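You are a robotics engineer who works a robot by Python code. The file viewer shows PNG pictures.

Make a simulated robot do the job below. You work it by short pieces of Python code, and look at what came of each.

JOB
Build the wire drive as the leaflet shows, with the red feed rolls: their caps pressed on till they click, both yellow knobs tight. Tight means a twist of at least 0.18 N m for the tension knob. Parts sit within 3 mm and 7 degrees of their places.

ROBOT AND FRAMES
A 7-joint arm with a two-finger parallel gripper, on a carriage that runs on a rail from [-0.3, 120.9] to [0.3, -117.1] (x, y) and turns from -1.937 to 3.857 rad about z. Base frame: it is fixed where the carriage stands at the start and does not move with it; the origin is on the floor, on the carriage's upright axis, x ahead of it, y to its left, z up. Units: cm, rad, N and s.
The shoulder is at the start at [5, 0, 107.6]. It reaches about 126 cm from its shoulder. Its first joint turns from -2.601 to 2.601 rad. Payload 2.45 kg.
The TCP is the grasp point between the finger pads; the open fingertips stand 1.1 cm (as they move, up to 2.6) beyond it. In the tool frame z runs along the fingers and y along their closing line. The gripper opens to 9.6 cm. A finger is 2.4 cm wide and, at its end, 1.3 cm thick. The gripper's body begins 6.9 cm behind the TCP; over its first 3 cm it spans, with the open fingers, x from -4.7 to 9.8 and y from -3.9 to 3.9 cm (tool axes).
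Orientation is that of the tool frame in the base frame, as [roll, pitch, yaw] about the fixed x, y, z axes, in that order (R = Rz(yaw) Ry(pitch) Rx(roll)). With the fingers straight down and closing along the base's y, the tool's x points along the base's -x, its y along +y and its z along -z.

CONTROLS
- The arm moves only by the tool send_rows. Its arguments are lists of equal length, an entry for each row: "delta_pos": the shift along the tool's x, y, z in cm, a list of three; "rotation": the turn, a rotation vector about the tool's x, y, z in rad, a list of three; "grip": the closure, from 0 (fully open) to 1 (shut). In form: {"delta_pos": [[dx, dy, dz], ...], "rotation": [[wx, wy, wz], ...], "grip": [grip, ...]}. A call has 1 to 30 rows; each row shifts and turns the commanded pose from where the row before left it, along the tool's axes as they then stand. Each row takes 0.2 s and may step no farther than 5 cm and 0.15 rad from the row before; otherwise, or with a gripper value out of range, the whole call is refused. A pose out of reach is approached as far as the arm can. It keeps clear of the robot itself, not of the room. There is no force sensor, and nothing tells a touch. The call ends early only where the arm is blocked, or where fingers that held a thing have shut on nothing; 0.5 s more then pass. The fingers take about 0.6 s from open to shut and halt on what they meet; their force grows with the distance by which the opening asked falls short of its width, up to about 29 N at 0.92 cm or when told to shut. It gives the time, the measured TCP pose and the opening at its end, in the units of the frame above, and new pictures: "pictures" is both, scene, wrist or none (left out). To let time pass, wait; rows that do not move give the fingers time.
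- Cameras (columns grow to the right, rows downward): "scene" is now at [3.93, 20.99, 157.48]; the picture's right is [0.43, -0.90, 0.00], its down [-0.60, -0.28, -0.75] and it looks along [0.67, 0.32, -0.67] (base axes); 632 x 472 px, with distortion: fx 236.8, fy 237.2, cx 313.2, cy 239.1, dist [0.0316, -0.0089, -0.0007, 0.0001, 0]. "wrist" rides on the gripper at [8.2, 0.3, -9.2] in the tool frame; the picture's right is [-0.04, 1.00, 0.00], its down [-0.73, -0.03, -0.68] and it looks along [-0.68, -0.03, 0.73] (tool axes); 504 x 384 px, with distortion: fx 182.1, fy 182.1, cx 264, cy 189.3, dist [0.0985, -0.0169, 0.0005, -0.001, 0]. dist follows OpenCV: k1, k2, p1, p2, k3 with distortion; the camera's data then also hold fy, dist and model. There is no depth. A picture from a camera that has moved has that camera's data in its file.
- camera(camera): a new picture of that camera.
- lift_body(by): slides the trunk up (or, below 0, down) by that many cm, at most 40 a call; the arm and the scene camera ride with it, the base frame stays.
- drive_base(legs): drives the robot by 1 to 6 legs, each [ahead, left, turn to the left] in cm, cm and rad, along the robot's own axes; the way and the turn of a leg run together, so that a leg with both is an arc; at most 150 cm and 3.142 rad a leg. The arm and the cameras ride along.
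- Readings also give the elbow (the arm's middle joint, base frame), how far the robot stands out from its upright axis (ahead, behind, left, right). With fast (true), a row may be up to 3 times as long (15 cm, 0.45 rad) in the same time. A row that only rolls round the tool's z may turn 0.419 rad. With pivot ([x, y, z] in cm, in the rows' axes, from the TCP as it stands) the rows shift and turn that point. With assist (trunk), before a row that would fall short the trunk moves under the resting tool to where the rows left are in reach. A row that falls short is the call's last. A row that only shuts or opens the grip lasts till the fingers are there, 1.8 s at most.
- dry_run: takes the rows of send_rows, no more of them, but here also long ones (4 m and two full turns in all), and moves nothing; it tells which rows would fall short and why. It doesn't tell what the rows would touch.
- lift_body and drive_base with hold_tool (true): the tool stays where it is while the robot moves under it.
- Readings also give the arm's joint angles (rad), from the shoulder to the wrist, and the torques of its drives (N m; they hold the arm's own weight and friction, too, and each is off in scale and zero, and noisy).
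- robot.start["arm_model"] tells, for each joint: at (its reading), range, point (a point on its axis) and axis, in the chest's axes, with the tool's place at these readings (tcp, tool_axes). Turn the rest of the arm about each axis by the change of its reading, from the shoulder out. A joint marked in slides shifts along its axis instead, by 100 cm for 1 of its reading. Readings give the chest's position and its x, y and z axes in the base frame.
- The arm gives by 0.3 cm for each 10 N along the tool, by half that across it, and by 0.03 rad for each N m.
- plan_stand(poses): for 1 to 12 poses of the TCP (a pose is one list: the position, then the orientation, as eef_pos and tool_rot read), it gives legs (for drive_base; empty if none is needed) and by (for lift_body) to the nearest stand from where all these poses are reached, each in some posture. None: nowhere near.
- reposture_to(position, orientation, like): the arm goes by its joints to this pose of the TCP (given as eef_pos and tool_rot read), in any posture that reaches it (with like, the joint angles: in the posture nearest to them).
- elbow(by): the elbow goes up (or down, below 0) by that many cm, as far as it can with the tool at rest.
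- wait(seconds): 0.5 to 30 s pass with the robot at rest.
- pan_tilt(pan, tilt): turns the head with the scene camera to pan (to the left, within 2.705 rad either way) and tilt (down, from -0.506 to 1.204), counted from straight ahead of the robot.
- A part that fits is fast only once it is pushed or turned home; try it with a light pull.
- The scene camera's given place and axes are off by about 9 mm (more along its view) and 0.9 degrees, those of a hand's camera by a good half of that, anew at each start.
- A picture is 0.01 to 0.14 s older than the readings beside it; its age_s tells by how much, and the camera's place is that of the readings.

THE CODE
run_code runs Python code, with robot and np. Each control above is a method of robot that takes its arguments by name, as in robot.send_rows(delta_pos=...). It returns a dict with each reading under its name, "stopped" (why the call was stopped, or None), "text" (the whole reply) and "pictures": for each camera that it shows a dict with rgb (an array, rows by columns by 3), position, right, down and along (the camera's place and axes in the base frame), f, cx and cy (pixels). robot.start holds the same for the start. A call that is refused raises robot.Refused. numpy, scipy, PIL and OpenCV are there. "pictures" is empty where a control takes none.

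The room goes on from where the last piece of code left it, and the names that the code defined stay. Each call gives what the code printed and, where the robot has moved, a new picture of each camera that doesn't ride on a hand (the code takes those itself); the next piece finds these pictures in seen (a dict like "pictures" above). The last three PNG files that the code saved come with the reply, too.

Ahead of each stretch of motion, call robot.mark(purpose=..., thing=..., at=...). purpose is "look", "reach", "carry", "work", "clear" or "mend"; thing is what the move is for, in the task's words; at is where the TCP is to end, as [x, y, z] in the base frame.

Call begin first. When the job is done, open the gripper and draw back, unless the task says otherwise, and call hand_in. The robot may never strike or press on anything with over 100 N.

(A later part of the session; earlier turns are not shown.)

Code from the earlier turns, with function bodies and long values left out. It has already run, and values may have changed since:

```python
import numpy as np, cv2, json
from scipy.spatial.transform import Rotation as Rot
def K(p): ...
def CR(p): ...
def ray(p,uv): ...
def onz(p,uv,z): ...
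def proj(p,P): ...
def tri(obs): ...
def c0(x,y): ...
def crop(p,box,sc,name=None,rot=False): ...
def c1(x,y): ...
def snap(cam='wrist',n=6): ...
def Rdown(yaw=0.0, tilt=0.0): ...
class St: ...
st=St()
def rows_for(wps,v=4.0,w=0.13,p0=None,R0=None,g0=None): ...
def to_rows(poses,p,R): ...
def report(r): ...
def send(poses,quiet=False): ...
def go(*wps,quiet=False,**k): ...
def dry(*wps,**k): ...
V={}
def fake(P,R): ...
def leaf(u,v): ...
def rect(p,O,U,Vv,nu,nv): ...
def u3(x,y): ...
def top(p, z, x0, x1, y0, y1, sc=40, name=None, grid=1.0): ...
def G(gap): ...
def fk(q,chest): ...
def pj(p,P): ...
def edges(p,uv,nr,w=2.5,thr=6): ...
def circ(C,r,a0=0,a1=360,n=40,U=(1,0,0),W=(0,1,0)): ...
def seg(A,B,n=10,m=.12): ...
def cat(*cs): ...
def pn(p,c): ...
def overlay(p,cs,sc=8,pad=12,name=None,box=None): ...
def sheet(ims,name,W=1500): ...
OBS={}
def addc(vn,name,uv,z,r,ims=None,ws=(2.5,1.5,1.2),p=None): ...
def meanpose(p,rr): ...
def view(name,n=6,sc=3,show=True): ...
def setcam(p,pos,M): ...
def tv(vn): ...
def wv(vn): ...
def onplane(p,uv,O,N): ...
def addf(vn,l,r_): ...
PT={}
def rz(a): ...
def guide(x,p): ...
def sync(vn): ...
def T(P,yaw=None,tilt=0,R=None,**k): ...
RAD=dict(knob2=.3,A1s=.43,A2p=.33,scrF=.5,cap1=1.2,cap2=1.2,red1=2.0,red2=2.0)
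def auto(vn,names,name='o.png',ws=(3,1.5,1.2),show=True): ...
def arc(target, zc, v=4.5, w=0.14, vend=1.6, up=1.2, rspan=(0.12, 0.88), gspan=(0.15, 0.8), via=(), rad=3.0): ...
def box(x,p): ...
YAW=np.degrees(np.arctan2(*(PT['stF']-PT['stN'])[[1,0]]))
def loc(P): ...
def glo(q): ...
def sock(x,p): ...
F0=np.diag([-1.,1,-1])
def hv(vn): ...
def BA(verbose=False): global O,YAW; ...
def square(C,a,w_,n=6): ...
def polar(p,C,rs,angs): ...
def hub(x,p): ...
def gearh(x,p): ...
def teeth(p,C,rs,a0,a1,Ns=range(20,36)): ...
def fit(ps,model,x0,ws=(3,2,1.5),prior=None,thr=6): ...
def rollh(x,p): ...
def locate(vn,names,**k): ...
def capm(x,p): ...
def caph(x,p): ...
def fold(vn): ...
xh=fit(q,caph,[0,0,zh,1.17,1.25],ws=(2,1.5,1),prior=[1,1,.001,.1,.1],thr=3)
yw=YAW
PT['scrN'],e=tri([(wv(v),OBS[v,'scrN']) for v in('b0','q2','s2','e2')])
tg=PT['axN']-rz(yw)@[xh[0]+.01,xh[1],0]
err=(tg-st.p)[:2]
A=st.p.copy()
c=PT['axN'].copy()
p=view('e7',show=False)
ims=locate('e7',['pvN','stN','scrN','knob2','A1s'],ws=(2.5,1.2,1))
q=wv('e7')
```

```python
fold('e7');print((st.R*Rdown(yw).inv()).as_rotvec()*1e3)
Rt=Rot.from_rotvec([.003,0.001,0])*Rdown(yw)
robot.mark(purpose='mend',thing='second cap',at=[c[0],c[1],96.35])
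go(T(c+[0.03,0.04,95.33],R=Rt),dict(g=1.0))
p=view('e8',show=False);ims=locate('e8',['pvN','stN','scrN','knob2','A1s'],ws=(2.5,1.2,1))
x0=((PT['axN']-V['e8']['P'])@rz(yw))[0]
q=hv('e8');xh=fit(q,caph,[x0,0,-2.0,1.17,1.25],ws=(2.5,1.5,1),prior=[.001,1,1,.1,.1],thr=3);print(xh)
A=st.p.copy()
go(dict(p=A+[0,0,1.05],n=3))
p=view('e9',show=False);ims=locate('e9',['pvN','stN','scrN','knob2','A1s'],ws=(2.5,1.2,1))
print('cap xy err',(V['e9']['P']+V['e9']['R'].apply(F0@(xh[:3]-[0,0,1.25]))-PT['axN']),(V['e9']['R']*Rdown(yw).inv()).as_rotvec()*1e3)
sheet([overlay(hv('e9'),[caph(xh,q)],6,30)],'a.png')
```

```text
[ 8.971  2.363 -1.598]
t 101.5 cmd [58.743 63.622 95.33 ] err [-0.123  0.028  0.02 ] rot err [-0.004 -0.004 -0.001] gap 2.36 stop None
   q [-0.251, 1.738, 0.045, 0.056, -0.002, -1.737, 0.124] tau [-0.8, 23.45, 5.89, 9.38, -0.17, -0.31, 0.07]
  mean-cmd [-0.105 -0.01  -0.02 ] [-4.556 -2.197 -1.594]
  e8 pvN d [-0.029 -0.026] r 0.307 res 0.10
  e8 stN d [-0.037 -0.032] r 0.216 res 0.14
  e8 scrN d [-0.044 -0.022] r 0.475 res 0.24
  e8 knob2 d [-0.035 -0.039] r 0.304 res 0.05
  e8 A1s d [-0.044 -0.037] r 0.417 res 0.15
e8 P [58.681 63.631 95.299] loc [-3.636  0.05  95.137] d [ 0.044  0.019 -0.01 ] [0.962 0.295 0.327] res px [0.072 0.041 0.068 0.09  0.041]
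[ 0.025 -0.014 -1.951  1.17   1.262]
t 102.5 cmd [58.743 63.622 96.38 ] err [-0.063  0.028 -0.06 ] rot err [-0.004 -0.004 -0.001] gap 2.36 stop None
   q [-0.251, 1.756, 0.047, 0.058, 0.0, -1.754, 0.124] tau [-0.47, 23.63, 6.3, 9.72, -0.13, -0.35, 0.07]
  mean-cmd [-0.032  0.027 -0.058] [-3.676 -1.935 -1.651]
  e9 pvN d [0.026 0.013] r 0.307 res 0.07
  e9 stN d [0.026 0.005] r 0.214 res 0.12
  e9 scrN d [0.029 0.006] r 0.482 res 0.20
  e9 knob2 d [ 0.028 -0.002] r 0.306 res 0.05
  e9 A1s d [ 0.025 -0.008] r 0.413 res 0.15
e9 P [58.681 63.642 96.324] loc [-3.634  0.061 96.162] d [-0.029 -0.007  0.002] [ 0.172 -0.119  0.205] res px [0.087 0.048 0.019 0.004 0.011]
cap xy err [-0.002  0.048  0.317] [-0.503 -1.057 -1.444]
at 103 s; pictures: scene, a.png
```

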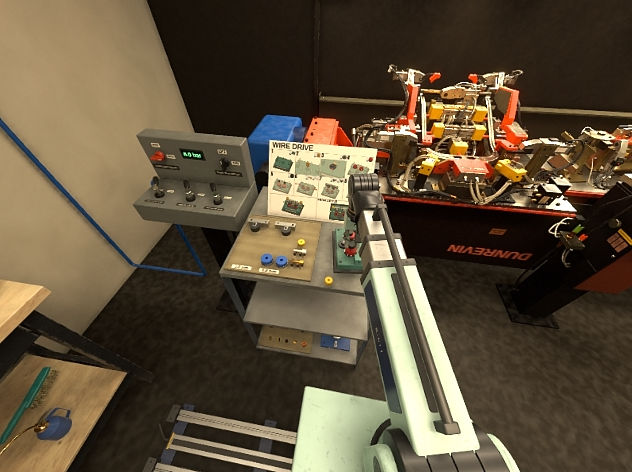

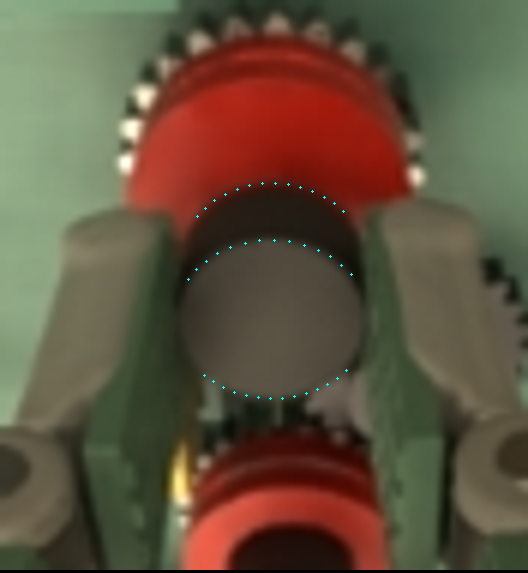

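```python
robot.mark(purpose='work',thing='second cap',at=[c[0],c[1],95.13])
go(dict(p=A+[0,0,.1],n=3))
if st.r['joint torques'][1]>19.5:
    go(dict(p=A+[0,0,-1.0],n=4),dict(n=1))
p=view('e10',show=False);ims=locate('e10',['pvN','stN','scrN','knob2','A1s'],ws=(2.5,1.2,1))
def captop(vn):
    q=wv(vn);x=fit(q,lambda x,p:cat(circ(x[:3],x[3],135,235,14),circ(x[:3],x[3],-45,55,14)),[c[0],c[1],93.25,1.17],ws=(2.5,1.5,1),prior=[.001,1,1,.1],thr=3);print('cap top',x,fit.res)
    print('in hand',fit(hv(vn),caph,xh,ws=(3,1.5,1),prior=[.001,1,1,.1,.1],thr=3))
captop('e10');captop('e5');captop('e6')
f_=PT['axF']
for vn in('e2','e10'): print('far cap',fit(wv(vn),lambda x,p:cat(circ(x[:3],x[3],135,235,14),circ(x[:3],x[3],-45,55,14)),[f_[0],f_[1],93.2,1.17],ws=(2,1.5,1),prior=[.001,1,1,.1],thr=3))
sheet([overlay(hv('e10'),[caph(xh,q)],6,30)],'a.png')
```

```text
t 103.5 cmd [58.743 63.622 95.43 ] err [-0.223  0.108  0.04 ] rot err [-0.005 -0.004 -0.004] gap 2.36 stop None
   q [-0.253, 1.74, 0.045, 0.056, -0.003, -1.738, 0.126] tau [-1.47, 21.9, 5.5, 8.85, 0.63, -0.01, 0.1]
t 104.8 cmd [58.743 63.622 94.33 ] err [-0.033  0.038  0.76 ] rot err [-0.005 -0.006 -0.002] gap 2.36 stop None
   q [-0.253, 1.731, 0.045, 0.056, -0.003, -1.728, 0.124] tau [-1.58, 6.95, 2.25, 2.77, 0.84, -0.18, 0.08]
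  mean-cmd [-0.068  0.021  0.776] [-5.173 -4.359 -0.669]
  e10 pvN d [0.006 0.048] r 0.298 res 0.07
  e10 stN d [0.011 0.037] r 0.208 res 0.12
  e10 scrN d [0.004 0.048] r 0.479 res 0.18
  e10 knob2 d [0.019 0.064] r 0.305 res 0.03
  e10 A1s d [0.038 0.071] r 0.415 res 0.16
e10 P [58.667 63.601 95.098] loc [-3.654  0.021 94.936] d [-0.007 -0.042 -0.008] [-0.489 -0.538  0.194] res px [0.085 0.053 0.067 0.008 0.062]
cap top [58.713 63.583 93.202  1.167] 0.173442675961669
in hand [ 0.025 -0.011 -1.875  1.164  1.266]
cap top [58.713 63.587 93.199  1.17 ] 0.10931047646420086
in hand [ 0.025 -0.034 -1.956  1.197  1.383]
cap top [58.713 63.618 93.518  1.177] 0.13723555939568075
in hand [ 0.025 -0.035 -1.918  1.201  1.39 ]
far cap [65.875 64.489 93.176  1.176]
far cap [65.875 64.484 93.177  1.169]
at 105 s; pictures: scene, a.png
```

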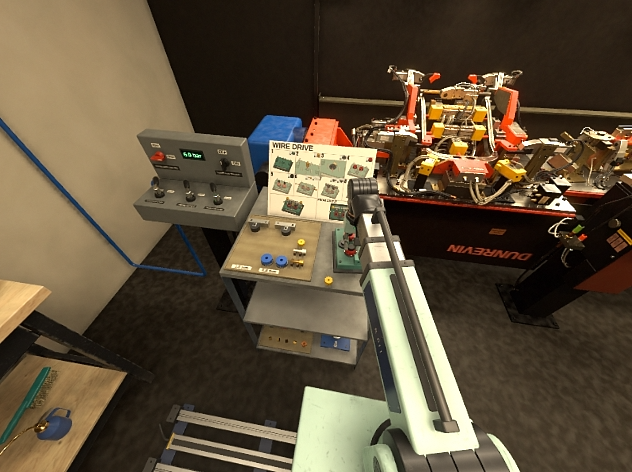

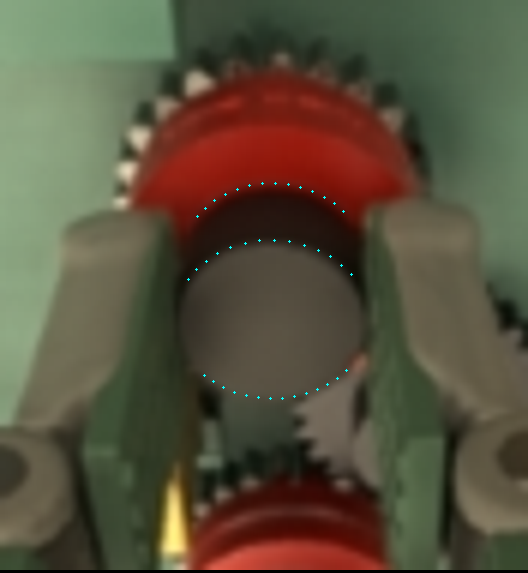

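```python
go(dict(p=A+[0,0.02,.13],n=3),dict(n=1))
p=view('e11',show=False);ims=locate('e11',['pvN','stN','scrN','knob2','A1s'],ws=(2.5,1.2,1));captop('e11')
```

```text
t 106.0 cmd [58.743 63.642 95.46 ] err [-0.213  0.088 -0.09 ] rot err [-0.005 -0.004 -0.002] gap 2.36 stop None
   q [-0.253, 1.74, 0.045, 0.056, -0.003, -1.738, 0.126] tau [-1.99, 22.13, 5.06, 7.74, 0.7, -0.45, 0.12]
  mean-cmd [-0.164  0.044 -0.014] [-5.99  -3.061 -1.996]
  e11 pvN d [-0.029  0.03 ] r 0.305 res 0.08
  e11 stN d [-0.035  0.026] r 0.215 res 0.07
  e11 scrN d [-0.037  0.048] r 0.475 res 0.20
  e11 knob2 d [-0.019  0.071] r 0.310 res 0.06
  e11 A1s d [-0.02   0.053] r 0.412 res 0.14
e11 P [58.618 63.648 95.425] loc [-3.697  0.075 95.263] d [ 0.039 -0.038 -0.021] [-0.24  -0.945  0.44 ] res px [0.014 0.008 0.009 0.043 0.037]
cap top [58.713 63.62  93.515  1.178] 0.13623333397306636
in hand [ 0.025 -0.02  -1.824  1.167  1.264]
at 106 s; pictures: scene
```

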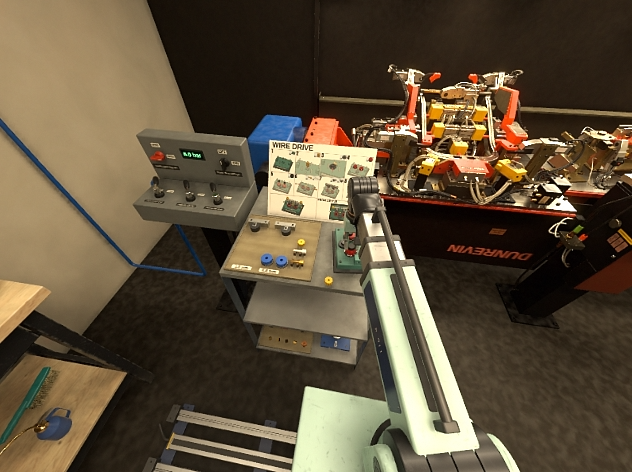

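```python
robot.mark(purpose='mend',thing='second cap',at=[c[0],c[1],95.3])
go(dict(p=A+[.04,0,1.0],n=2),dict(p=A+[.04,0,2.4],n=2),dict(n=1),dict(p=A+[.08,0.02,.95],n=3))
p=view('e12',show=False);ims=locate('e12',['pvN','stN','scrN','knob2','A1s'],ws=(2.5,1.2,1));fold('e12')
q=hv('e12');xh=fit(q,caph,[.05,0,-1.88,1.17,1.25],ws=(2.5,1.5,1),prior=[1,1,.001,.1,.1],thr=3);print(xh)
err=V['e12']['P']+V['e12']['R'].apply(F0@(xh[:3]-[0,0,1.25]))-PT['axN'];print(err,(V['e12']['R']*Rdown(yw).inv()).as_rotvec()*1e3)
sheet([overlay(q,[caph(xh,q)],6,30)],'a.png')
assert np.linalg.norm(err[:2])<.2
B=st.p-np.r_[err[:2]*.7,0]
go(dict(p=B+[0,0,-.1]),dict(p=np.r_[B[:2],95.32],n=3))
p=view('e13',show=False);ims=locate('e13',['pvN','stN','scrN','knob2','A1s'],ws=(2.5,1.2,1));captop('e13')
```

```text
t 108.2 cmd [58.823 63.642 96.28 ] err [-0.173  0.038  0.01 ] rot err [-0.001 -0.003 -0.003] gap 2.36 stop None
   q [-0.251, 1.754, 0.047, 0.058, 0.0, -1.752, 0.124] tau [-0.5, 22.22, 6.0, 9.12, -0.15, -0.14, 0.14]
  mean-cmd [-0.096  0.024  0.012] [-2.498 -1.839 -2.21 ]
  e12 pvN d [-0.028  0.021] r 0.309 res 0.14
  e12 stN d [-0.021  0.015] r 0.213 res 0.10
  e12 scrN d [-0.007  0.016] r 0.480 res 0.21
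  e12 knob2 d [0.017 0.033] r 0.306 res 0.04
  e12 A1s d [0.04  0.055] r 0.417 res 0.11
e12 P [58.739 63.662 96.296] loc [-3.575  0.073 96.134] d [ 0.012 -0.004  0.005] [-1.282  0.346  0.592] res px [0.093 0.056 0.025 0.034 0.027]
[ 0.069 -0.015 -1.88   1.172  1.304]
[0.097 0.071 0.361] [-0.779 -0.498 -1.616]
t 109.3 cmd [58.67  63.613 95.32 ] err [-0.08   0.057  0.15 ] rot err [ 0.003 -0.001 -0.001] gap 2.36 stop None
   q [-0.251, 1.74, 0.045, 0.056, 0.0, -1.738, 0.122] tau [-0.07, 22.19, 5.17, 8.33, -0.03, -0.14, 0.02]
  mean-cmd [-0.085  0.01   0.17 ] [ 1.098 -0.403 -0.032]
  e13 pvN d [-0.001 -0.002] r 0.304 res 0.08
  e13 stN d [-0.042 -0.001] r 0.212 res 0.13
  e13 scrN d [-0.049  0.062] r 0.478 res 0.19
  e13 knob2 d [0.025 0.188] r 0.305 res 0.07
  e13 A1s d [0.091 0.247] r 0.413 res 0.16
e13 P [58.656 63.591 95.411] loc [-3.666  0.013 95.249] d [ 0.071 -0.032 -0.079] [-1.77   0.908  0.094] res px [0.046 0.031 0.016 0.063 0.054]
cap top [58.713 63.573 93.539  1.169] 0.1349266547697767
in hand [ 0.069 -0.024 -1.889  1.171  1.285]
at 109 s; pictures: scene, a.png
```

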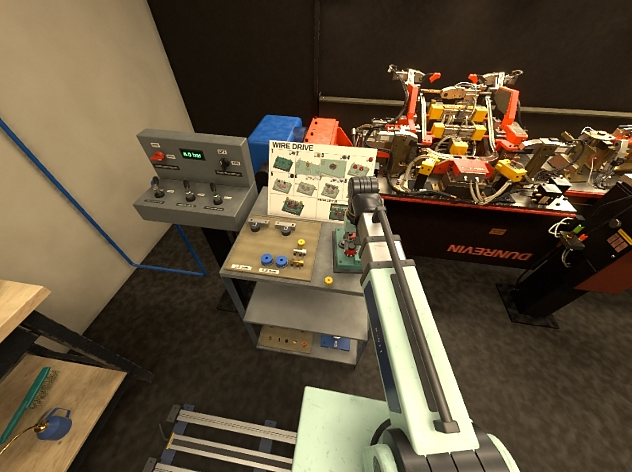

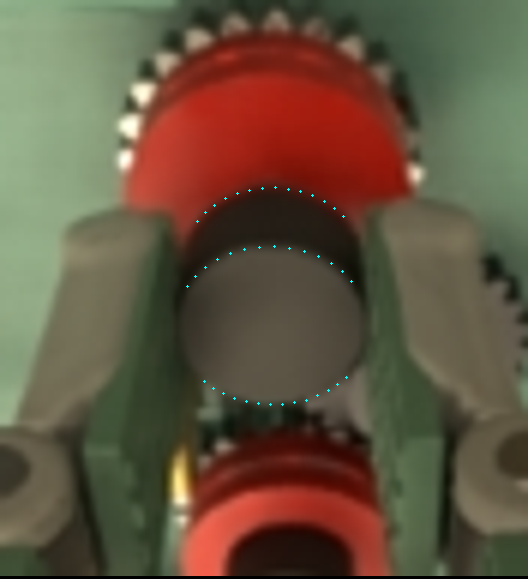

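```python
fold('e13');B=np.r_[c[:2],0]
robot.mark(purpose='work',thing='second cap',at=[c[0],c[1],95.9])
go(dict(g=G(3.0)),dict(p=B+[0,0,96.9],n=2),dict(n=1),quiet=True)
go(dict(g=1.0))
go(dict(p=B+[0,0,95.4],n=4),dict(n=1))
p=view('e14',show=False);ims=locate('e14',['pvN','stN','scrN','knob2','A1s'],ws=(2.5,1.2,1))
F=(22.2-st.r['joint torques'][1])/.555;print('force',F)
if 3<F<38:
    go(dict(p=st.p+[0,0,-(42-F)*.03],n=3),dict(n=2));print('force',(22.2-st.r['joint torques'][1])/.555)
    p=view('e15',show=False);ims=locate('e15',['pvN','stN','scrN','knob2','A1s'],ws=(2.5,1.2,1))
crop(p,(210,100,320,200),8,'a.png');
```

```text
t 111.4 cmd [58.713 63.582 96.9  ] err [ 0.097 -0.052 -0.07 ] rot err [ 0.003 -0.002 -0.001] gap 0.0 stop None
   q [-0.25, 1.765, 0.047, 0.058, 0.0, -1.763, 0.122] tau [-0.32, 22.75, 6.05, 9.3, -0.17, -0.2, 0.07]
t 112.6 cmd [58.713 63.582 95.4  ] err [0.127 0.108 0.59 ] rot err [ 0.002 -0.005 -0.   ] gap 0.0 stop None
   q [-0.251, 1.747, 0.047, 0.058, 0.0, -1.744, 0.122] tau [-0.63, 8.63, 1.02, 0.72, -0.13, -0.98, 0.07]
  mean-cmd [0.102 0.055 0.523] [ 1.811 -3.146  0.408]
  e14 pvN d [-0.062  0.068] r 0.301 res 0.11
  e14 stN d [-0.02   0.057] r 0.211 res 0.13
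  e14 scrN d [-0.01   0.002] r 0.474 res 0.20
  e14 knob2 d [-0.059 -0.057] r 0.302 res 0.09
  e14 A1s d [-0.121 -0.104] r 0.410 res 0.14
e14 P [58.806 63.617 95.995] loc [-3.514  0.02  95.833] d [-0.009 -0.02   0.073] [-0.188 -1.267 -0.644] res px [0.1   0.063 0.067 0.036 0.045]
force 24.450450450450447
t 113.7 cmd [58.713 63.582 94.874] err [0.127 0.108 1.096] rot err [ 0.003 -0.006  0.002] gap 0.0 stop None
   q [-0.251, 1.747, 0.047, 0.058, 0.0, -1.742, 0.122] tau [-0.54, 0.82, -0.71, -2.99, -0.08, -1.11, 0.11]
force 38.522522522522515
  mean-cmd [0.115 0.059 1.091] [ 2.362 -4.303  1.174]
  e15 pvN d [0.013 0.046] r 0.300 res 0.13
  e15 stN d [0.03  0.028] r 0.212 res 0.13
  e15 scrN d [0.023 0.021] r 0.474 res 0.15
  e15 knob2 d [0.006 0.042] r 0.305 res 0.08
  e15 A1s d [0.002 0.037] r 0.409 res 0.12
e15 P [58.796 63.62  95.976] loc [-3.524  0.025 95.814] d [-0.032 -0.022  0.012] [-1.057 -1.125 -1.052] res px [0.083 0.039 0.037 0.053 0.043]
at 114 s; pictures: scene, a.png
```

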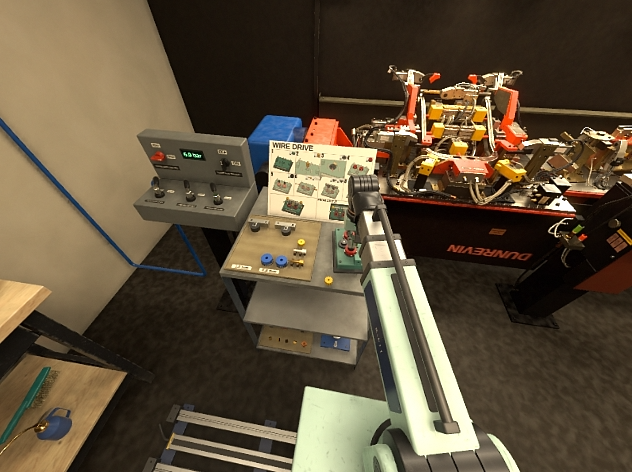

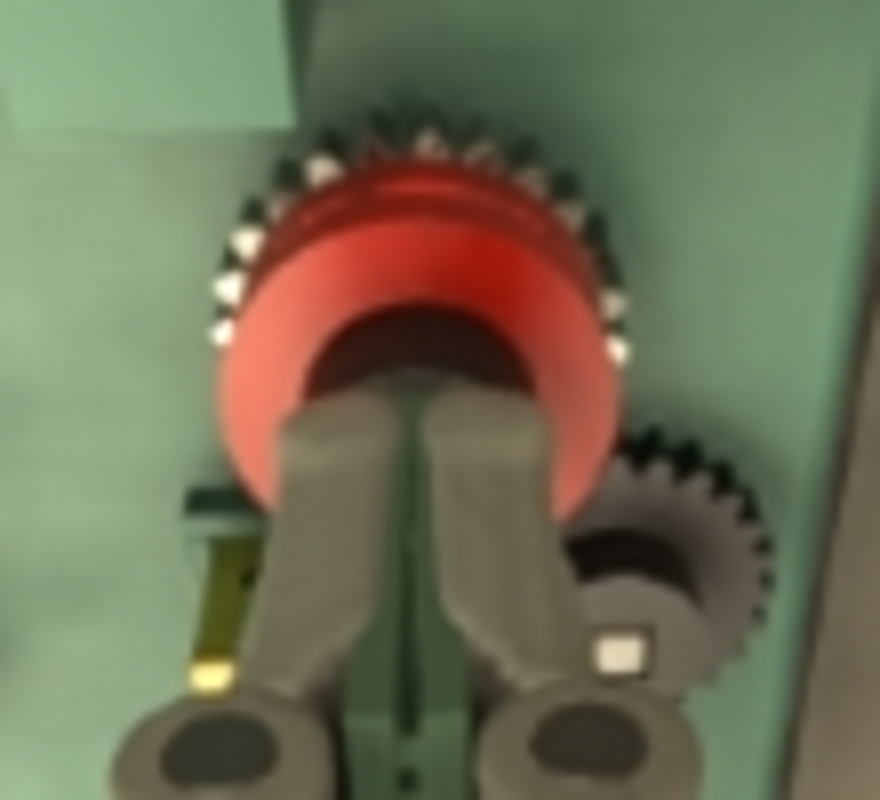

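```python
robot.mark(purpose='work',thing='second cap',at=[c[0],c[1],95.1])
go(dict(p=B+[0,0,96.7],n=3),dict(g=G(3.1)),quiet=True)
go(dict(p=B+[0,0,95.1],n=3))
p=view('e16',show=False);ims=locate('e16',['pvN','stN','scrN','knob2','A1s'],ws=(2.5,1.2,1));captop('e16')
crop(p,(210,100,320,200),6,'a.png');
```

```text
t 116.2 cmd [58.713 63.582 95.1  ] err [-0.053 -0.012  0.02 ] rot err [ 0.001 -0.004 -0.   ] gap 3.1 stop None
   q [-0.25, 1.733, 0.045, 0.056, 0.0, -1.73, 0.122] tau [-0.69, 23.52, 5.57, 8.12, -0.14, -0.24, 0.04]
  mean-cmd [ 0.026 -0.004  0.038] [ 0.989 -2.088  0.187]
  e16 pvN d [-0.012 -0.024] r 0.303 res 0.11
  e16 stN d [-0.036 -0.043] r 0.213 res 0.12
  e16 scrN d [-0.052  0.018] r 0.480 res 0.22
  e16 knob2 d [-0.018  0.092] r 0.301 res 0.05
  e16 A1s d [0.032 0.096] r 0.412 res 0.21
e16 P [58.8   63.582 95.074] loc [-3.525 -0.014 94.912] d [ 0.061  0.003 -0.064] [-0.577 -1.23   0.315] res px [0.1   0.037 0.031 0.088 0.118]
cap top [58.713 63.589 93.207  1.174] 0.20251964659067215
in hand [ 0.069  0.016 -2.101  1.19   1.349]
at 116 s; pictures: scene, a.png
```

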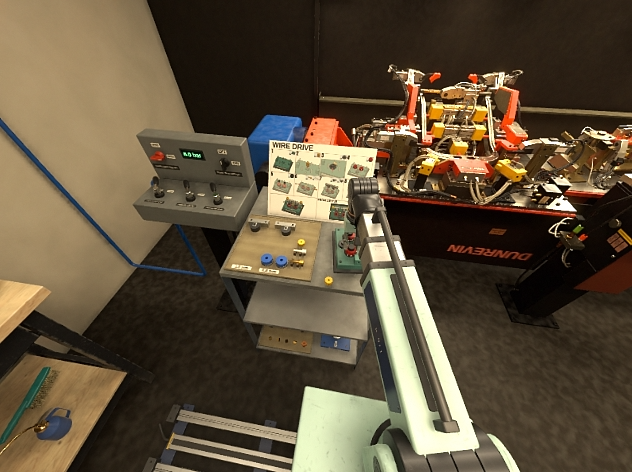

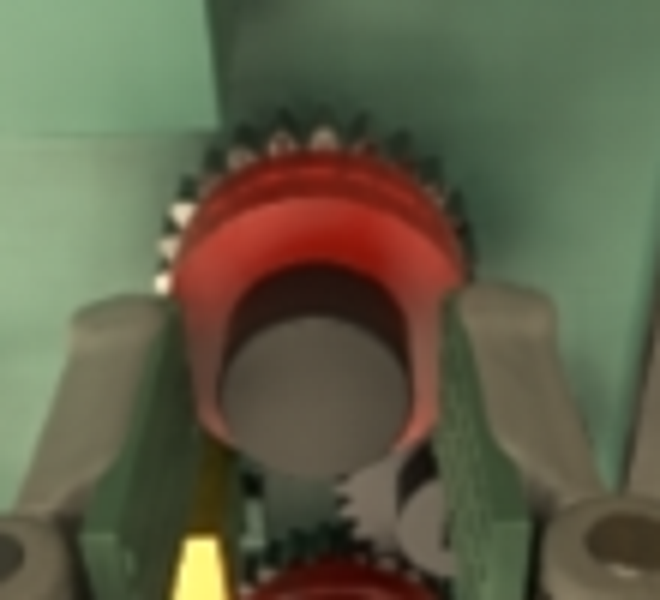

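```python
go(dict(g=1.0))
go(dict(p=st.p+[0,0,.33],n=2),dict(n=1))
p=view('e17',show=False);ims=locate('e17',['pvN','stN','scrN','knob2','A1s'],ws=(2.5,1.2,1));captop('e17')
```

```text
t 117.0 cmd [58.713 63.582 95.1  ] err [-0.083  0.018  0.07 ] rot err [ 0.001 -0.004 -0.   ] gap 2.34 stop None
   q [-0.251, 1.735, 0.045, 0.056, -0.002, -1.73, 0.122] tau [0.03, 22.88, 5.2, 8.25, -0.45, -0.13, 0.05]
t 117.7 cmd [58.713 63.582 95.43 ] err [-0.083  0.018 -0.26 ] rot err [ 0.001 -0.005 -0.   ] gap 2.34 stop None
   q [-0.251, 1.735, 0.045, 0.056, -0.002, -1.73, 0.122] tau [-0.47, 28.9, 4.75, 7.47, -0.21, -0.68, 0.06]
  mean-cmd [ 0.014  0.023 -0.228] [ 0.456 -3.703  0.542]
  e17 pvN d [ 0.023 -0.037] r 0.302 res 0.10
  e17 stN d [-0.014 -0.057] r 0.213 res 0.12
  e17 scrN d [-0.031  0.017] r 0.482 res 0.19
  e17 knob2 d [0.006 0.094] r 0.301 res 0.05
  e17 A1s d [0.045 0.121] r 0.418 res 0.21
e17 P [58.775 63.61  95.123] loc [-3.545  0.017 94.961] d [ 0.049  0.005 -0.079] [-0.123 -0.342 -0.018] res px [0.096 0.064 0.033 0.011 0.011]
cap top [58.713 63.582 93.19   1.165] 0.2115255372437346
in hand [ 0.069 -0.024 -2.132  1.184  1.328]
at 118 s; pictures: scene
```

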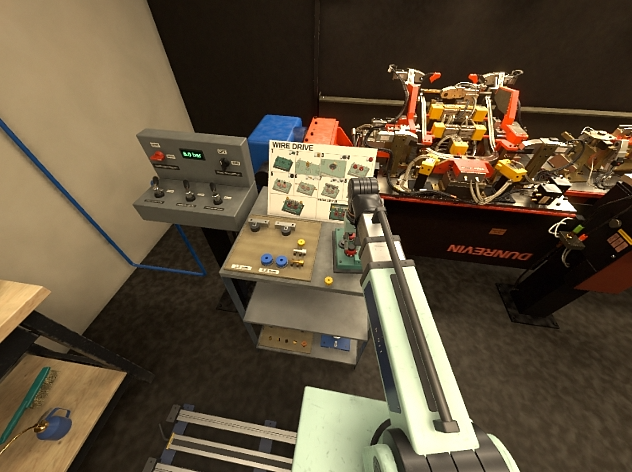

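```python
EX=rz(YAW)@[1,0,0];EY=rz(YAW)@[0,1,0];EZ=np.array([0,0,1.])
def holeF(x,p):
    c=lambda j,z:glo([x[0],x[1]+j,z])
    cs=[circ(c(0,x[2]),x[3],n=20,U=EY,W=EZ)]
    cs+=[seg(c(-x[4]*.6,x[5]),c(x[4]*.6,x[5]))]
    if p['name'] in('b0','d0'): cs+=[seg(c(-x[4],x[6]),c(x[4],x[6])),seg(c(-x[4],x[6]),c(-x[4],x[5])),seg(c(x[4],x[6]),c(x[4],x[5]))]
    if p['name'] in('b0','b1','s2','e2'): cs+=[seg(glo([x[7],x[1]-x[4]*.7,x[5]]),glo([x[7],x[1]+x[4]*.7,x[5]]))]
    return cat(*cs)
C,e=tri([(wv('b0'),u3(839,546)),(wv('p0'),u3(55,549)),(wv('b1'),u3(800,623)),(wv('e2'),u3(754,649))]);print(loc(C),e)
ps=[wv(v) for v in('b0','d0','b1','s2','e2','p0','r4')];l=loc(C)
xF=fit(ps,holeF,[l[0],l[1],l[2],.45,1.2,92.45,89.53,8.9],ws=(2,1.5,1),thr=3);print('far',xF,fit.res)
ims=[overlay(p,[holeF(xF,p)],8,6) for p in ps]
def blockN(x,p):
    xi,xo,yc,h,zt=x[:5];c=lambda i,j:glo([i,yc+j*h,zt])
    cs=[seg(c(xi,-1),c(xi,1)),seg(c(xi,1),c(xo,1)),seg(c(xi,-1),c(xo,-1))]
    if p['name']!='b1' and p['name']!='q2':cs+=[seg(c(xo,-1),c(xo,1))]
    return cat(*cs)
ps=[wv(v) for v in('b0','b1','q2','s2','e2','s4')]
xN=fit(ps,blockN,[-xF[0],-xF[7],xF[1],1.2,xF[5]],ws=(2.5,1.5,1),thr=3);print('near',xN,fit.res)
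ims+=[overlay(p,[blockN(xN,p),circ(glo([xN[1],xN[2],xF[2]]),xF[3],n=16,U=EY,W=EZ)],5,8) for p in ps[3:]]
sheet(ims,'a.png')
def sil(A,B,r,C,n=8,m=.12):
    A=np.array(A,float);B=np.array(B,float);d=(B-A)/np.linalg.norm(B-A);v=C-A;v=v-d*(v@d);D=np.linalg.norm(v);u=v/D;w_=np.cross(d,u);ca=r/D;sa=np.sqrt(1-ca*ca)
    return cat(*[seg(A+r*(ca*u+sg*sa*w_),B+r*(ca*u+sg*sa*w_),n,m) for sg in(-1,1)])
for n,obs in dict(wEnd=[('b0',(1350,209)),('d0',(1214,236)),('q2',(1303,268)),('e2',(1319,373))],wTip=[('p0',(583,310)),('e0',(238,379)),('c0',(458,79))],bEnd=[('s2',(1414,205)),('e2',(1485,168)),('p0',(362,93))]).items():
    print(n,*tri([(wv(v),u3(*uv)) for v,uv in obs]))
sheet([top(wv(v),88.4,49.5,60,77,86,55) for v in('p0','s2')]+[np.array(crop(V['q2'],(405,55,504,120),7)),np.array(crop(V['e0'],(0,85,105,150),7))],'b.png')
```

```text
[ 6.659 -2.041 90.974] [array([-0.2,  0.2]), array([-0.2,  0. ]), array([-0.1,  0. ]), array([ 0.4, -0.3])]
far [ 6.649 -2.042 91.013  0.436  1.186 92.268 89.511  9.056] 0.11993128266143849
near [-6.623 -8.981 -2.056  1.17  92.274] 0.11366577989632366
wEnd [57.815 79.811 87.887] [array([-0.3,  0.2]), array([ 0.1, -0.4]), array([-0. ,  0.8]), array([ 0.3, -0.4])]
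wTip [57.705 84.336 88.208] [array([-0.8, -0.1]), array([ 0.2, -0. ]), array([1.5, 1.4])]
bEnd [52.737 79.39  88.358] [array([ 0.7, -0.2]), array([ 0.2, -1.2]), array([0.4, 1.3])]
at 118 s; pictures: a.png, b.png
```

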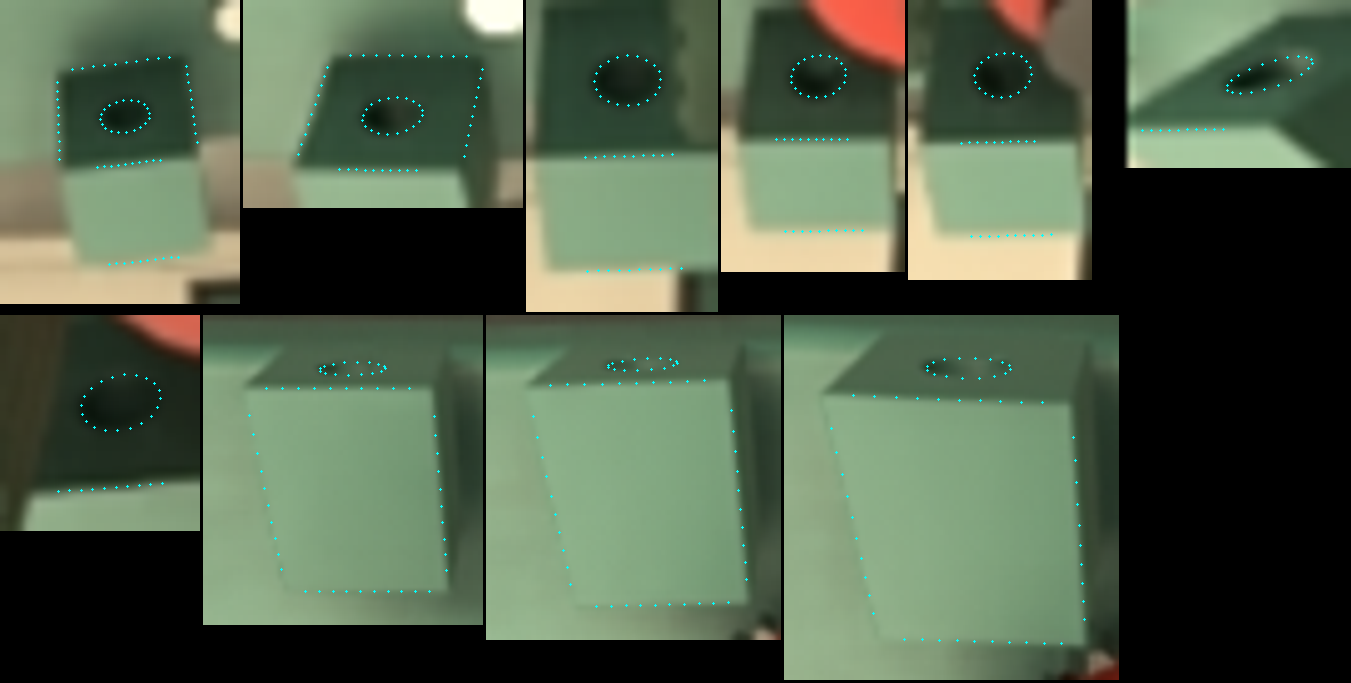

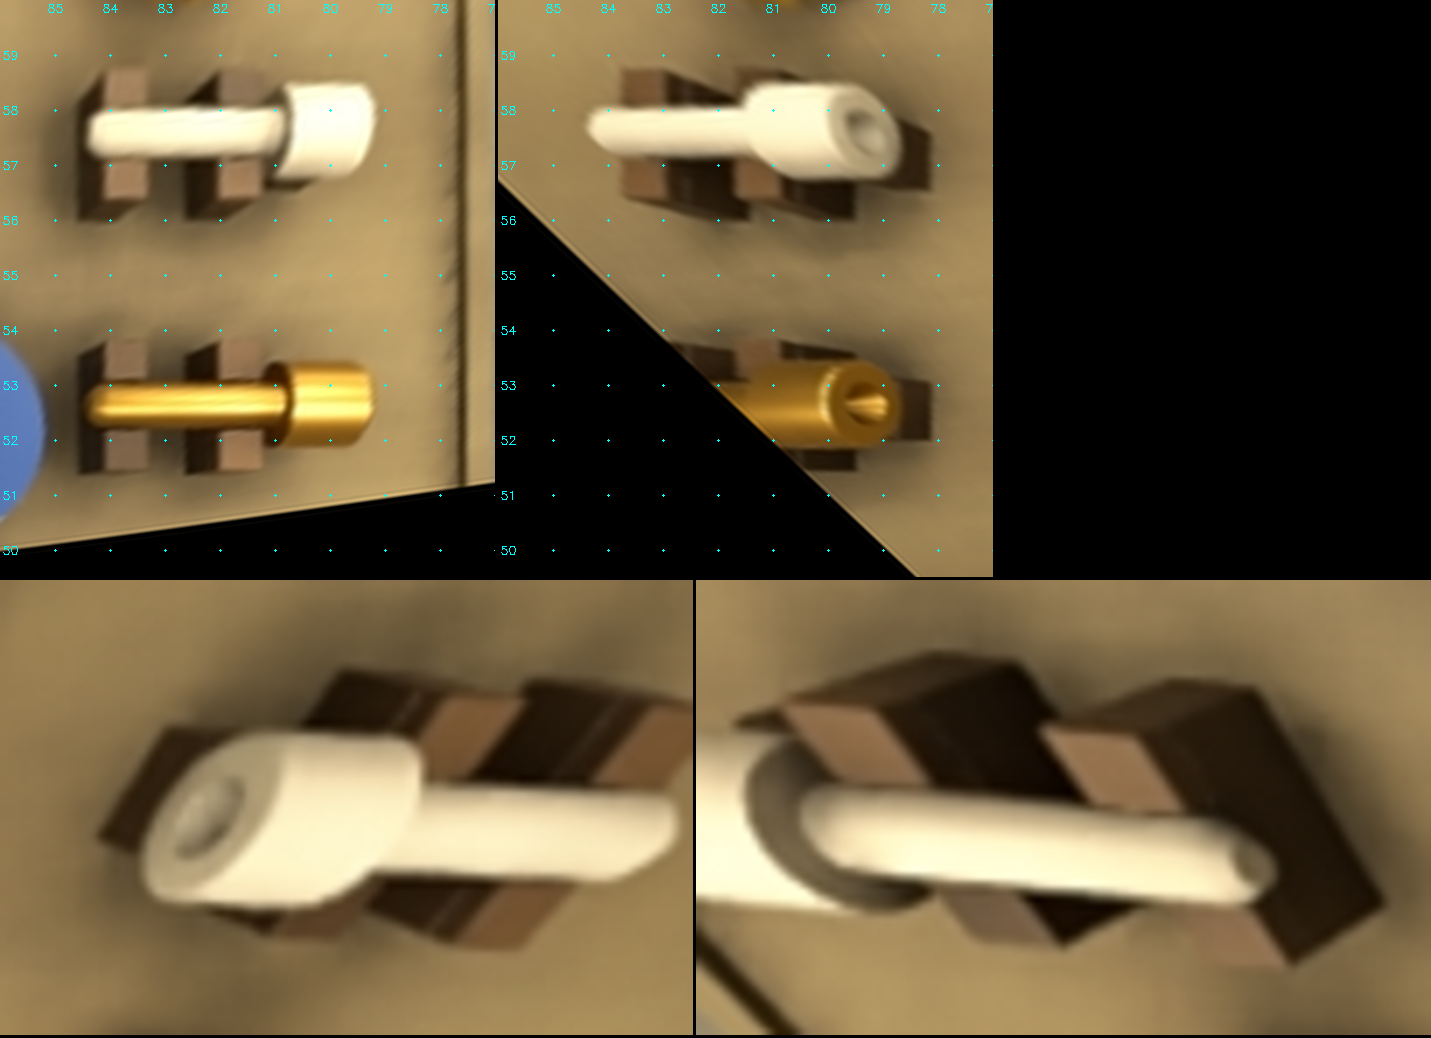

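```python
def tube(x,p):
    S=np.array(x[:3]);a,b=np.radians(x[3:5]);d=np.array([np.cos(a)*np.cos(b),np.sin(a)*np.cos(b),np.sin(b)]);rh,rs,lh,ls=x[5:9]
    C=p['position'];U=np.cross(EZ,d);U/=np.linalg.norm(U);W=np.cross(d,U);v=C-S;ph=np.degrees(np.arctan2(v@W,v@U))
    cs=[sil(S+d*(1.1 if v@d<0 else .4),S+d*(ls-.5),rs,C,8,0)]
    if not p.get('held'): cs+=[sil(S-d*lh,S,rh,C,6,.15)]
    w_=45 if p.get('held') else 65
    cs+=[circ(S,rh-.02,ph-w_,ph+w_,10,U,W),circ(S-d*lh,rh-.05,ph+(180 if (C-S+d*lh)@d<0 else 0)-w_,ph+(180 if (C-S+d*lh)@d<0 else 0)+w_,10,U,W)]
    o=180 if (C-S-d*ls)@d>0 else 0
    cs+=[circ(S+d*ls,.22,ph+o-40,ph+o+40,5,U,W)]
    return cat(*cs)
ps=[wv(v) for v in('p0','d0','q2','s2','e2','q4','e0')]
xw=fit(ps,tube,[57.7,81.0,88.25,90,0,.8,.4,1.5,3.35],ws=(2,1.5,1));print(xw,fit.res);ims=[overlay(p,[tube(xw,p)],5,5) for p in ps]
ps=[wv(v) for v in('p0','s2','s4','e2')]
xb=fit(ps,tube,[52.7,81.0,xw[2],90,0,*xw[5:]],ws=(2,1.5,1),prior=[1,1,1,10,.01,.01,.01,1,1]);print(xb,fit.res);ims+=[overlay(p,[tube(xb,p)],5,5) for p in ps[:2]]
sheet(ims,'a.png')
for n,obs in dict(BR=[('b0',(756,590)),('p0',(160,592)),('d0',(592,573))],row=[('b0',(773,752)),('p0',(99,771)),('d0',(576,758))]).items(): print(n,*tri([(wv(v),u3(*uv)) for v,uv in obs]))
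print(glo([-14.2,-2.05,93.1]),glo([14.2,-2.05,93.1]))
dry(dict(p=st.p+[0,0,3]),dict(p=[52.7,79.65,98],R=Rdown(90)),dict(p=[52.7,79.65,90.3]),dict(p=glo([-14.2,-2.05,93.1]),R=Rdown(YAW)))
```

```text
[57.678 80.957 88.188 90.172 -0.089  0.81   0.406  1.43   3.384] 0.11967725728214149
[52.662 80.936 88.149 91.389  0.     0.806  0.393  1.404  3.248] 0.2064262364330523
BR [77.271 57.964 85.937] [array([-0.1,  0.9]), array([-0.1, -0.4]), array([ 0.2, -0.5])]
row [81.93  59.018 94.343] [array([-0.3, -0.3]), array([-0.4,  0.6]), array([ 0.4, -0.3])]
[48.473 60.198 93.262] [76.639 63.829 93.262]
would fall short: row 6 (row 6: joint 3, 4 at its end (1 is at the shoulder); short by 3.2 cm and 0.227 rad; the last pose is in reach with the trunk moved by -10.0 cm; with assist the robot looks for a place from which the rows are in reach)
at 118 s; pictures: scene, a.png
```

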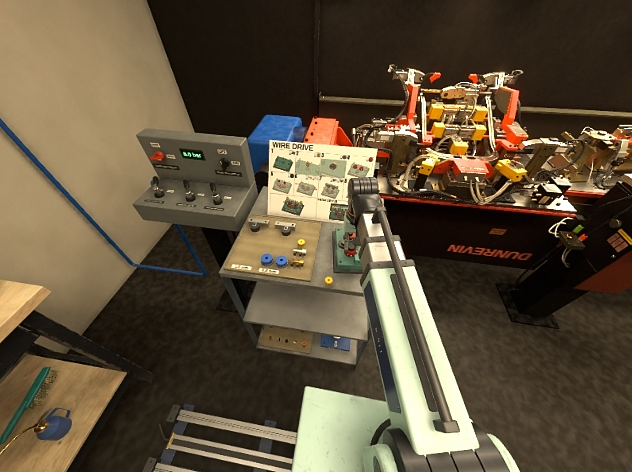

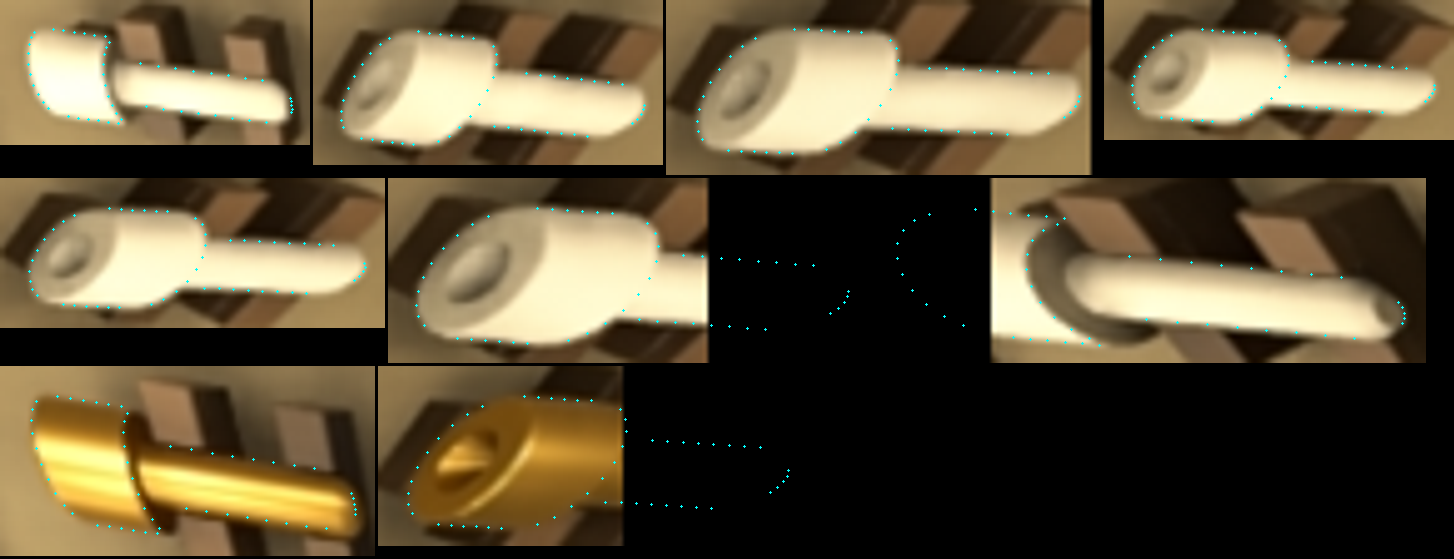

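```python
robot.mark(purpose='clear',thing='second cap',at=[58.7,63.6,98])
go(dict(g=G(3.3)),quiet=True)
robot.mark(purpose='reach',thing='brass guide tube',at=[52.66,79.62,90.3])
send(arc(T([52.66,79.62,93.0],90,g=G(2.8)),98.3,v=3.5,rspan=(.08,.92),gspan=(.3,.8)))
p=view('t0')
```

```text
t 121.7 cmd [52.66 79.62 93.  ] err [-0.13  0.01 -0.01] rot err [-0.002 -0.008  0.005] gap 2.98 stop None
   q [-0.56, 1.695, 0.047, 0.058, -0.003, -1.689, -1.016] tau [-0.6, 22.72, 4.05, 6.47, -0.14, -0.06, 0.12]
  mean-cmd [-0.077  0.006  0.005] [-1.26  -7.456  4.403]
at 122 s; pictures: scene, t0.png
```

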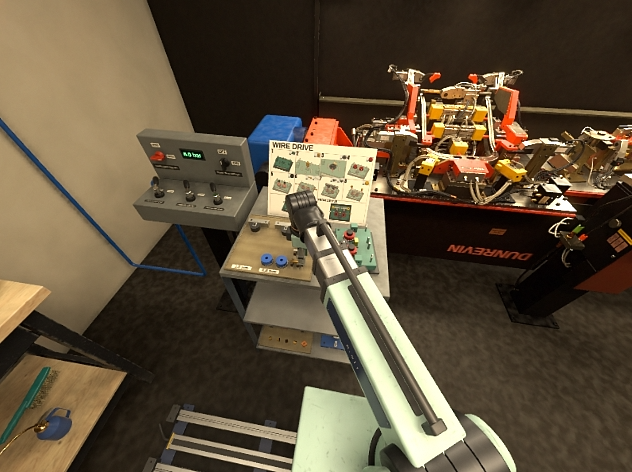

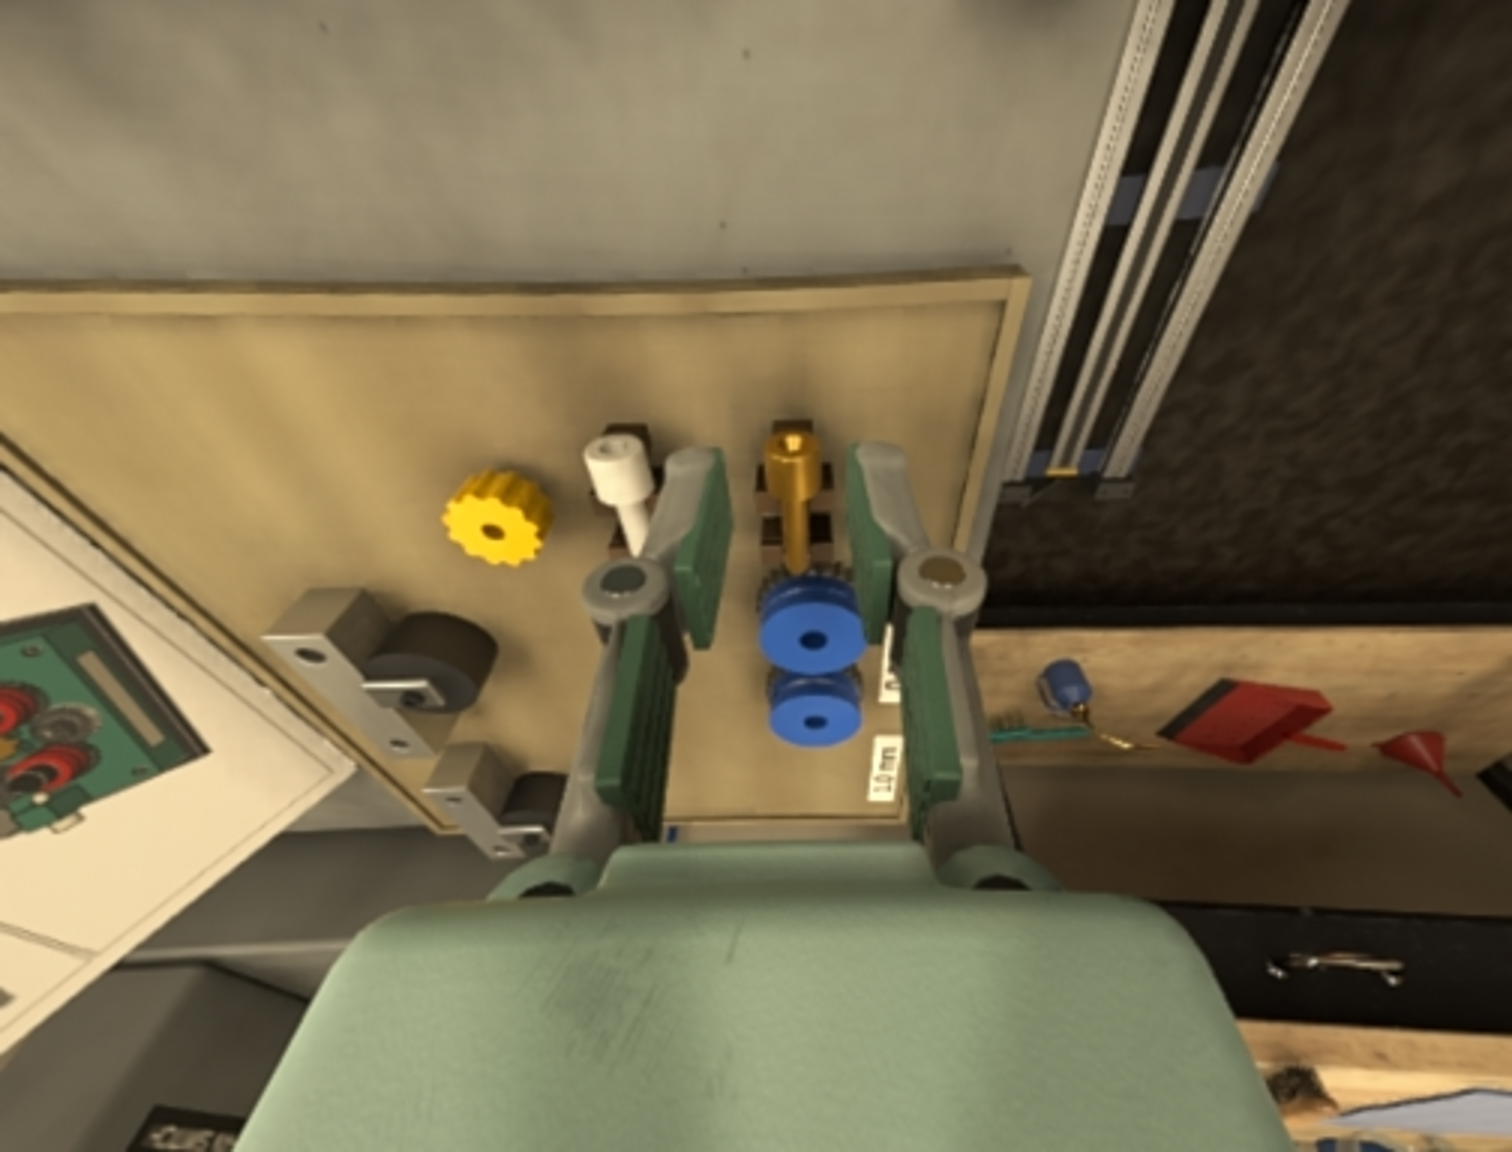

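```python
RAD['blue2']=.51;RAD['blue1']=.51
ims=locate('t0',['knob2','A1s','A1p','A2p','blue2'],ws=(2.5,1.2,1))
for v,uv in(('p0',(646,121)),('s0',(107,375)),('e0',(201,82)),('t0',(812,639))): addc(v,'blue1',u3(*uv),PT['blue2'][2],.51,ims,p=wv(v),ws=(1.5,1,1))
PT['blue1'],e=tri([(wv(v),OBS[v,'blue1']) for v in('p0','s0','e0','t0')]);print(PT['blue1'],e)
ps=[wv(v) for v in('t0','p0','s2','s4')]
xb=fit(ps,tube,[52.66,80.95,xw[2],90,0,*xw[5:]],ws=(2,1.5,1),prior=[1,1,.03,10,.01,.01,.01,.05,.05]);print(xb,fit.res)
ims+=[overlay(ps[0],[tube(xb,ps[0]),tube(xw,ps[0])],8,5)]
fold('t0');g=np.array([xb[0],xb[1]-1.33,90.3]);print(g)
assert np.linalg.norm(g[:2]-st.p[:2])<.4
robot.mark(purpose='reach',thing='brass guide tube',at=list(g))
go(T(g,90,n=3))
p=view('t1',show=False);locate('t1',['knob2','A1s','A1p','blue1','blue2'],ws=(2.5,1.2,1));print((V['t1']['R']*Rdown(90).inv()).as_rotvec()*1e3)
ims+=[overlay(wv('t1'),[tube(xb,wv('t1'))],8,25)]
sheet(ims,'a.png')
```

```text
t0 knob2 d [-0.118  0.13 ] r 0.303 res 0.05
  t0 A1s d [-0.097  0.118] r 0.417 res 0.10
  t0 A1p d [-0.076  0.089] r 0.324 res 0.08
  t0 A2p d [-0.078  0.121] r 0.328 res 0.14
  t0 blue2 d [-0.139  0.132] r 0.497 res 0.05
t0 P [52.738 79.51  92.973] loc [-7.5   16.558 92.81 ] d [ 0.155 -0.116 -0.032] [1.005 0.45  2.15 ] res px [0.1   0.082 0.246 0.03  0.117]
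p0 blue1 [52.151 87.321  0.506] res 0.06 n 40
s0 blue1 [52.144 87.339  0.508] res 0.08 n 40
e0 blue1 [52.151 87.343  0.52 ] res 0.08 n 40
t0 blue1 [52.149 87.291  0.504] res 0.03 n 40
[52.153 87.319 88.795] [array([ 0., -0.]), array([ 0., -0.]), array([-0.2, -0.1]), array([-0.,  0.])]
[52.671 80.936 88.166 90.831  0.     0.807  0.397  1.396  3.348] 0.2618118367053393
[52.671 79.606 90.3  ]
t 122.9 cmd [52.671 79.606 90.3  ] err [ 0.029  0.144 -0.08 ] rot err [ 0.005  0.004 -0.004] gap 2.98 stop None
   q [-0.557, 1.646, 0.047, 0.056, 0.007, -1.648, -1.012] tau [-0.84, 22.91, 2.98, 5.17, -0.29, -0.1, 0.01]
  mean-cmd [-0.058  0.065 -0.094] [ 3.893  4.149 -3.213]
  t1 knob2 d [-0.151  0.101] r 0.310 res 0.04
  t1 A1s d [-0.23  0.04] r 0.421 res 0.15
  t1 A1p d [ 0.398 -0.023] r 0.340 res 0.70
  t1 blue1 d [-0.117  0.047] r 0.500 res 0.06
  t1 blue2 d [-0.108 -0.008] r 0.494 res 0.08
t1 P [52.728 79.527 90.269] loc [-7.508 16.576 90.107] d [ 0.115 -0.144  0.063] [-0.039  0.94   0.415] res px [0.145 0.295 5.683 0.078 0.099]
[ 3.851  5.09  -2.799]
at 123 s; pictures: scene, a.png
```

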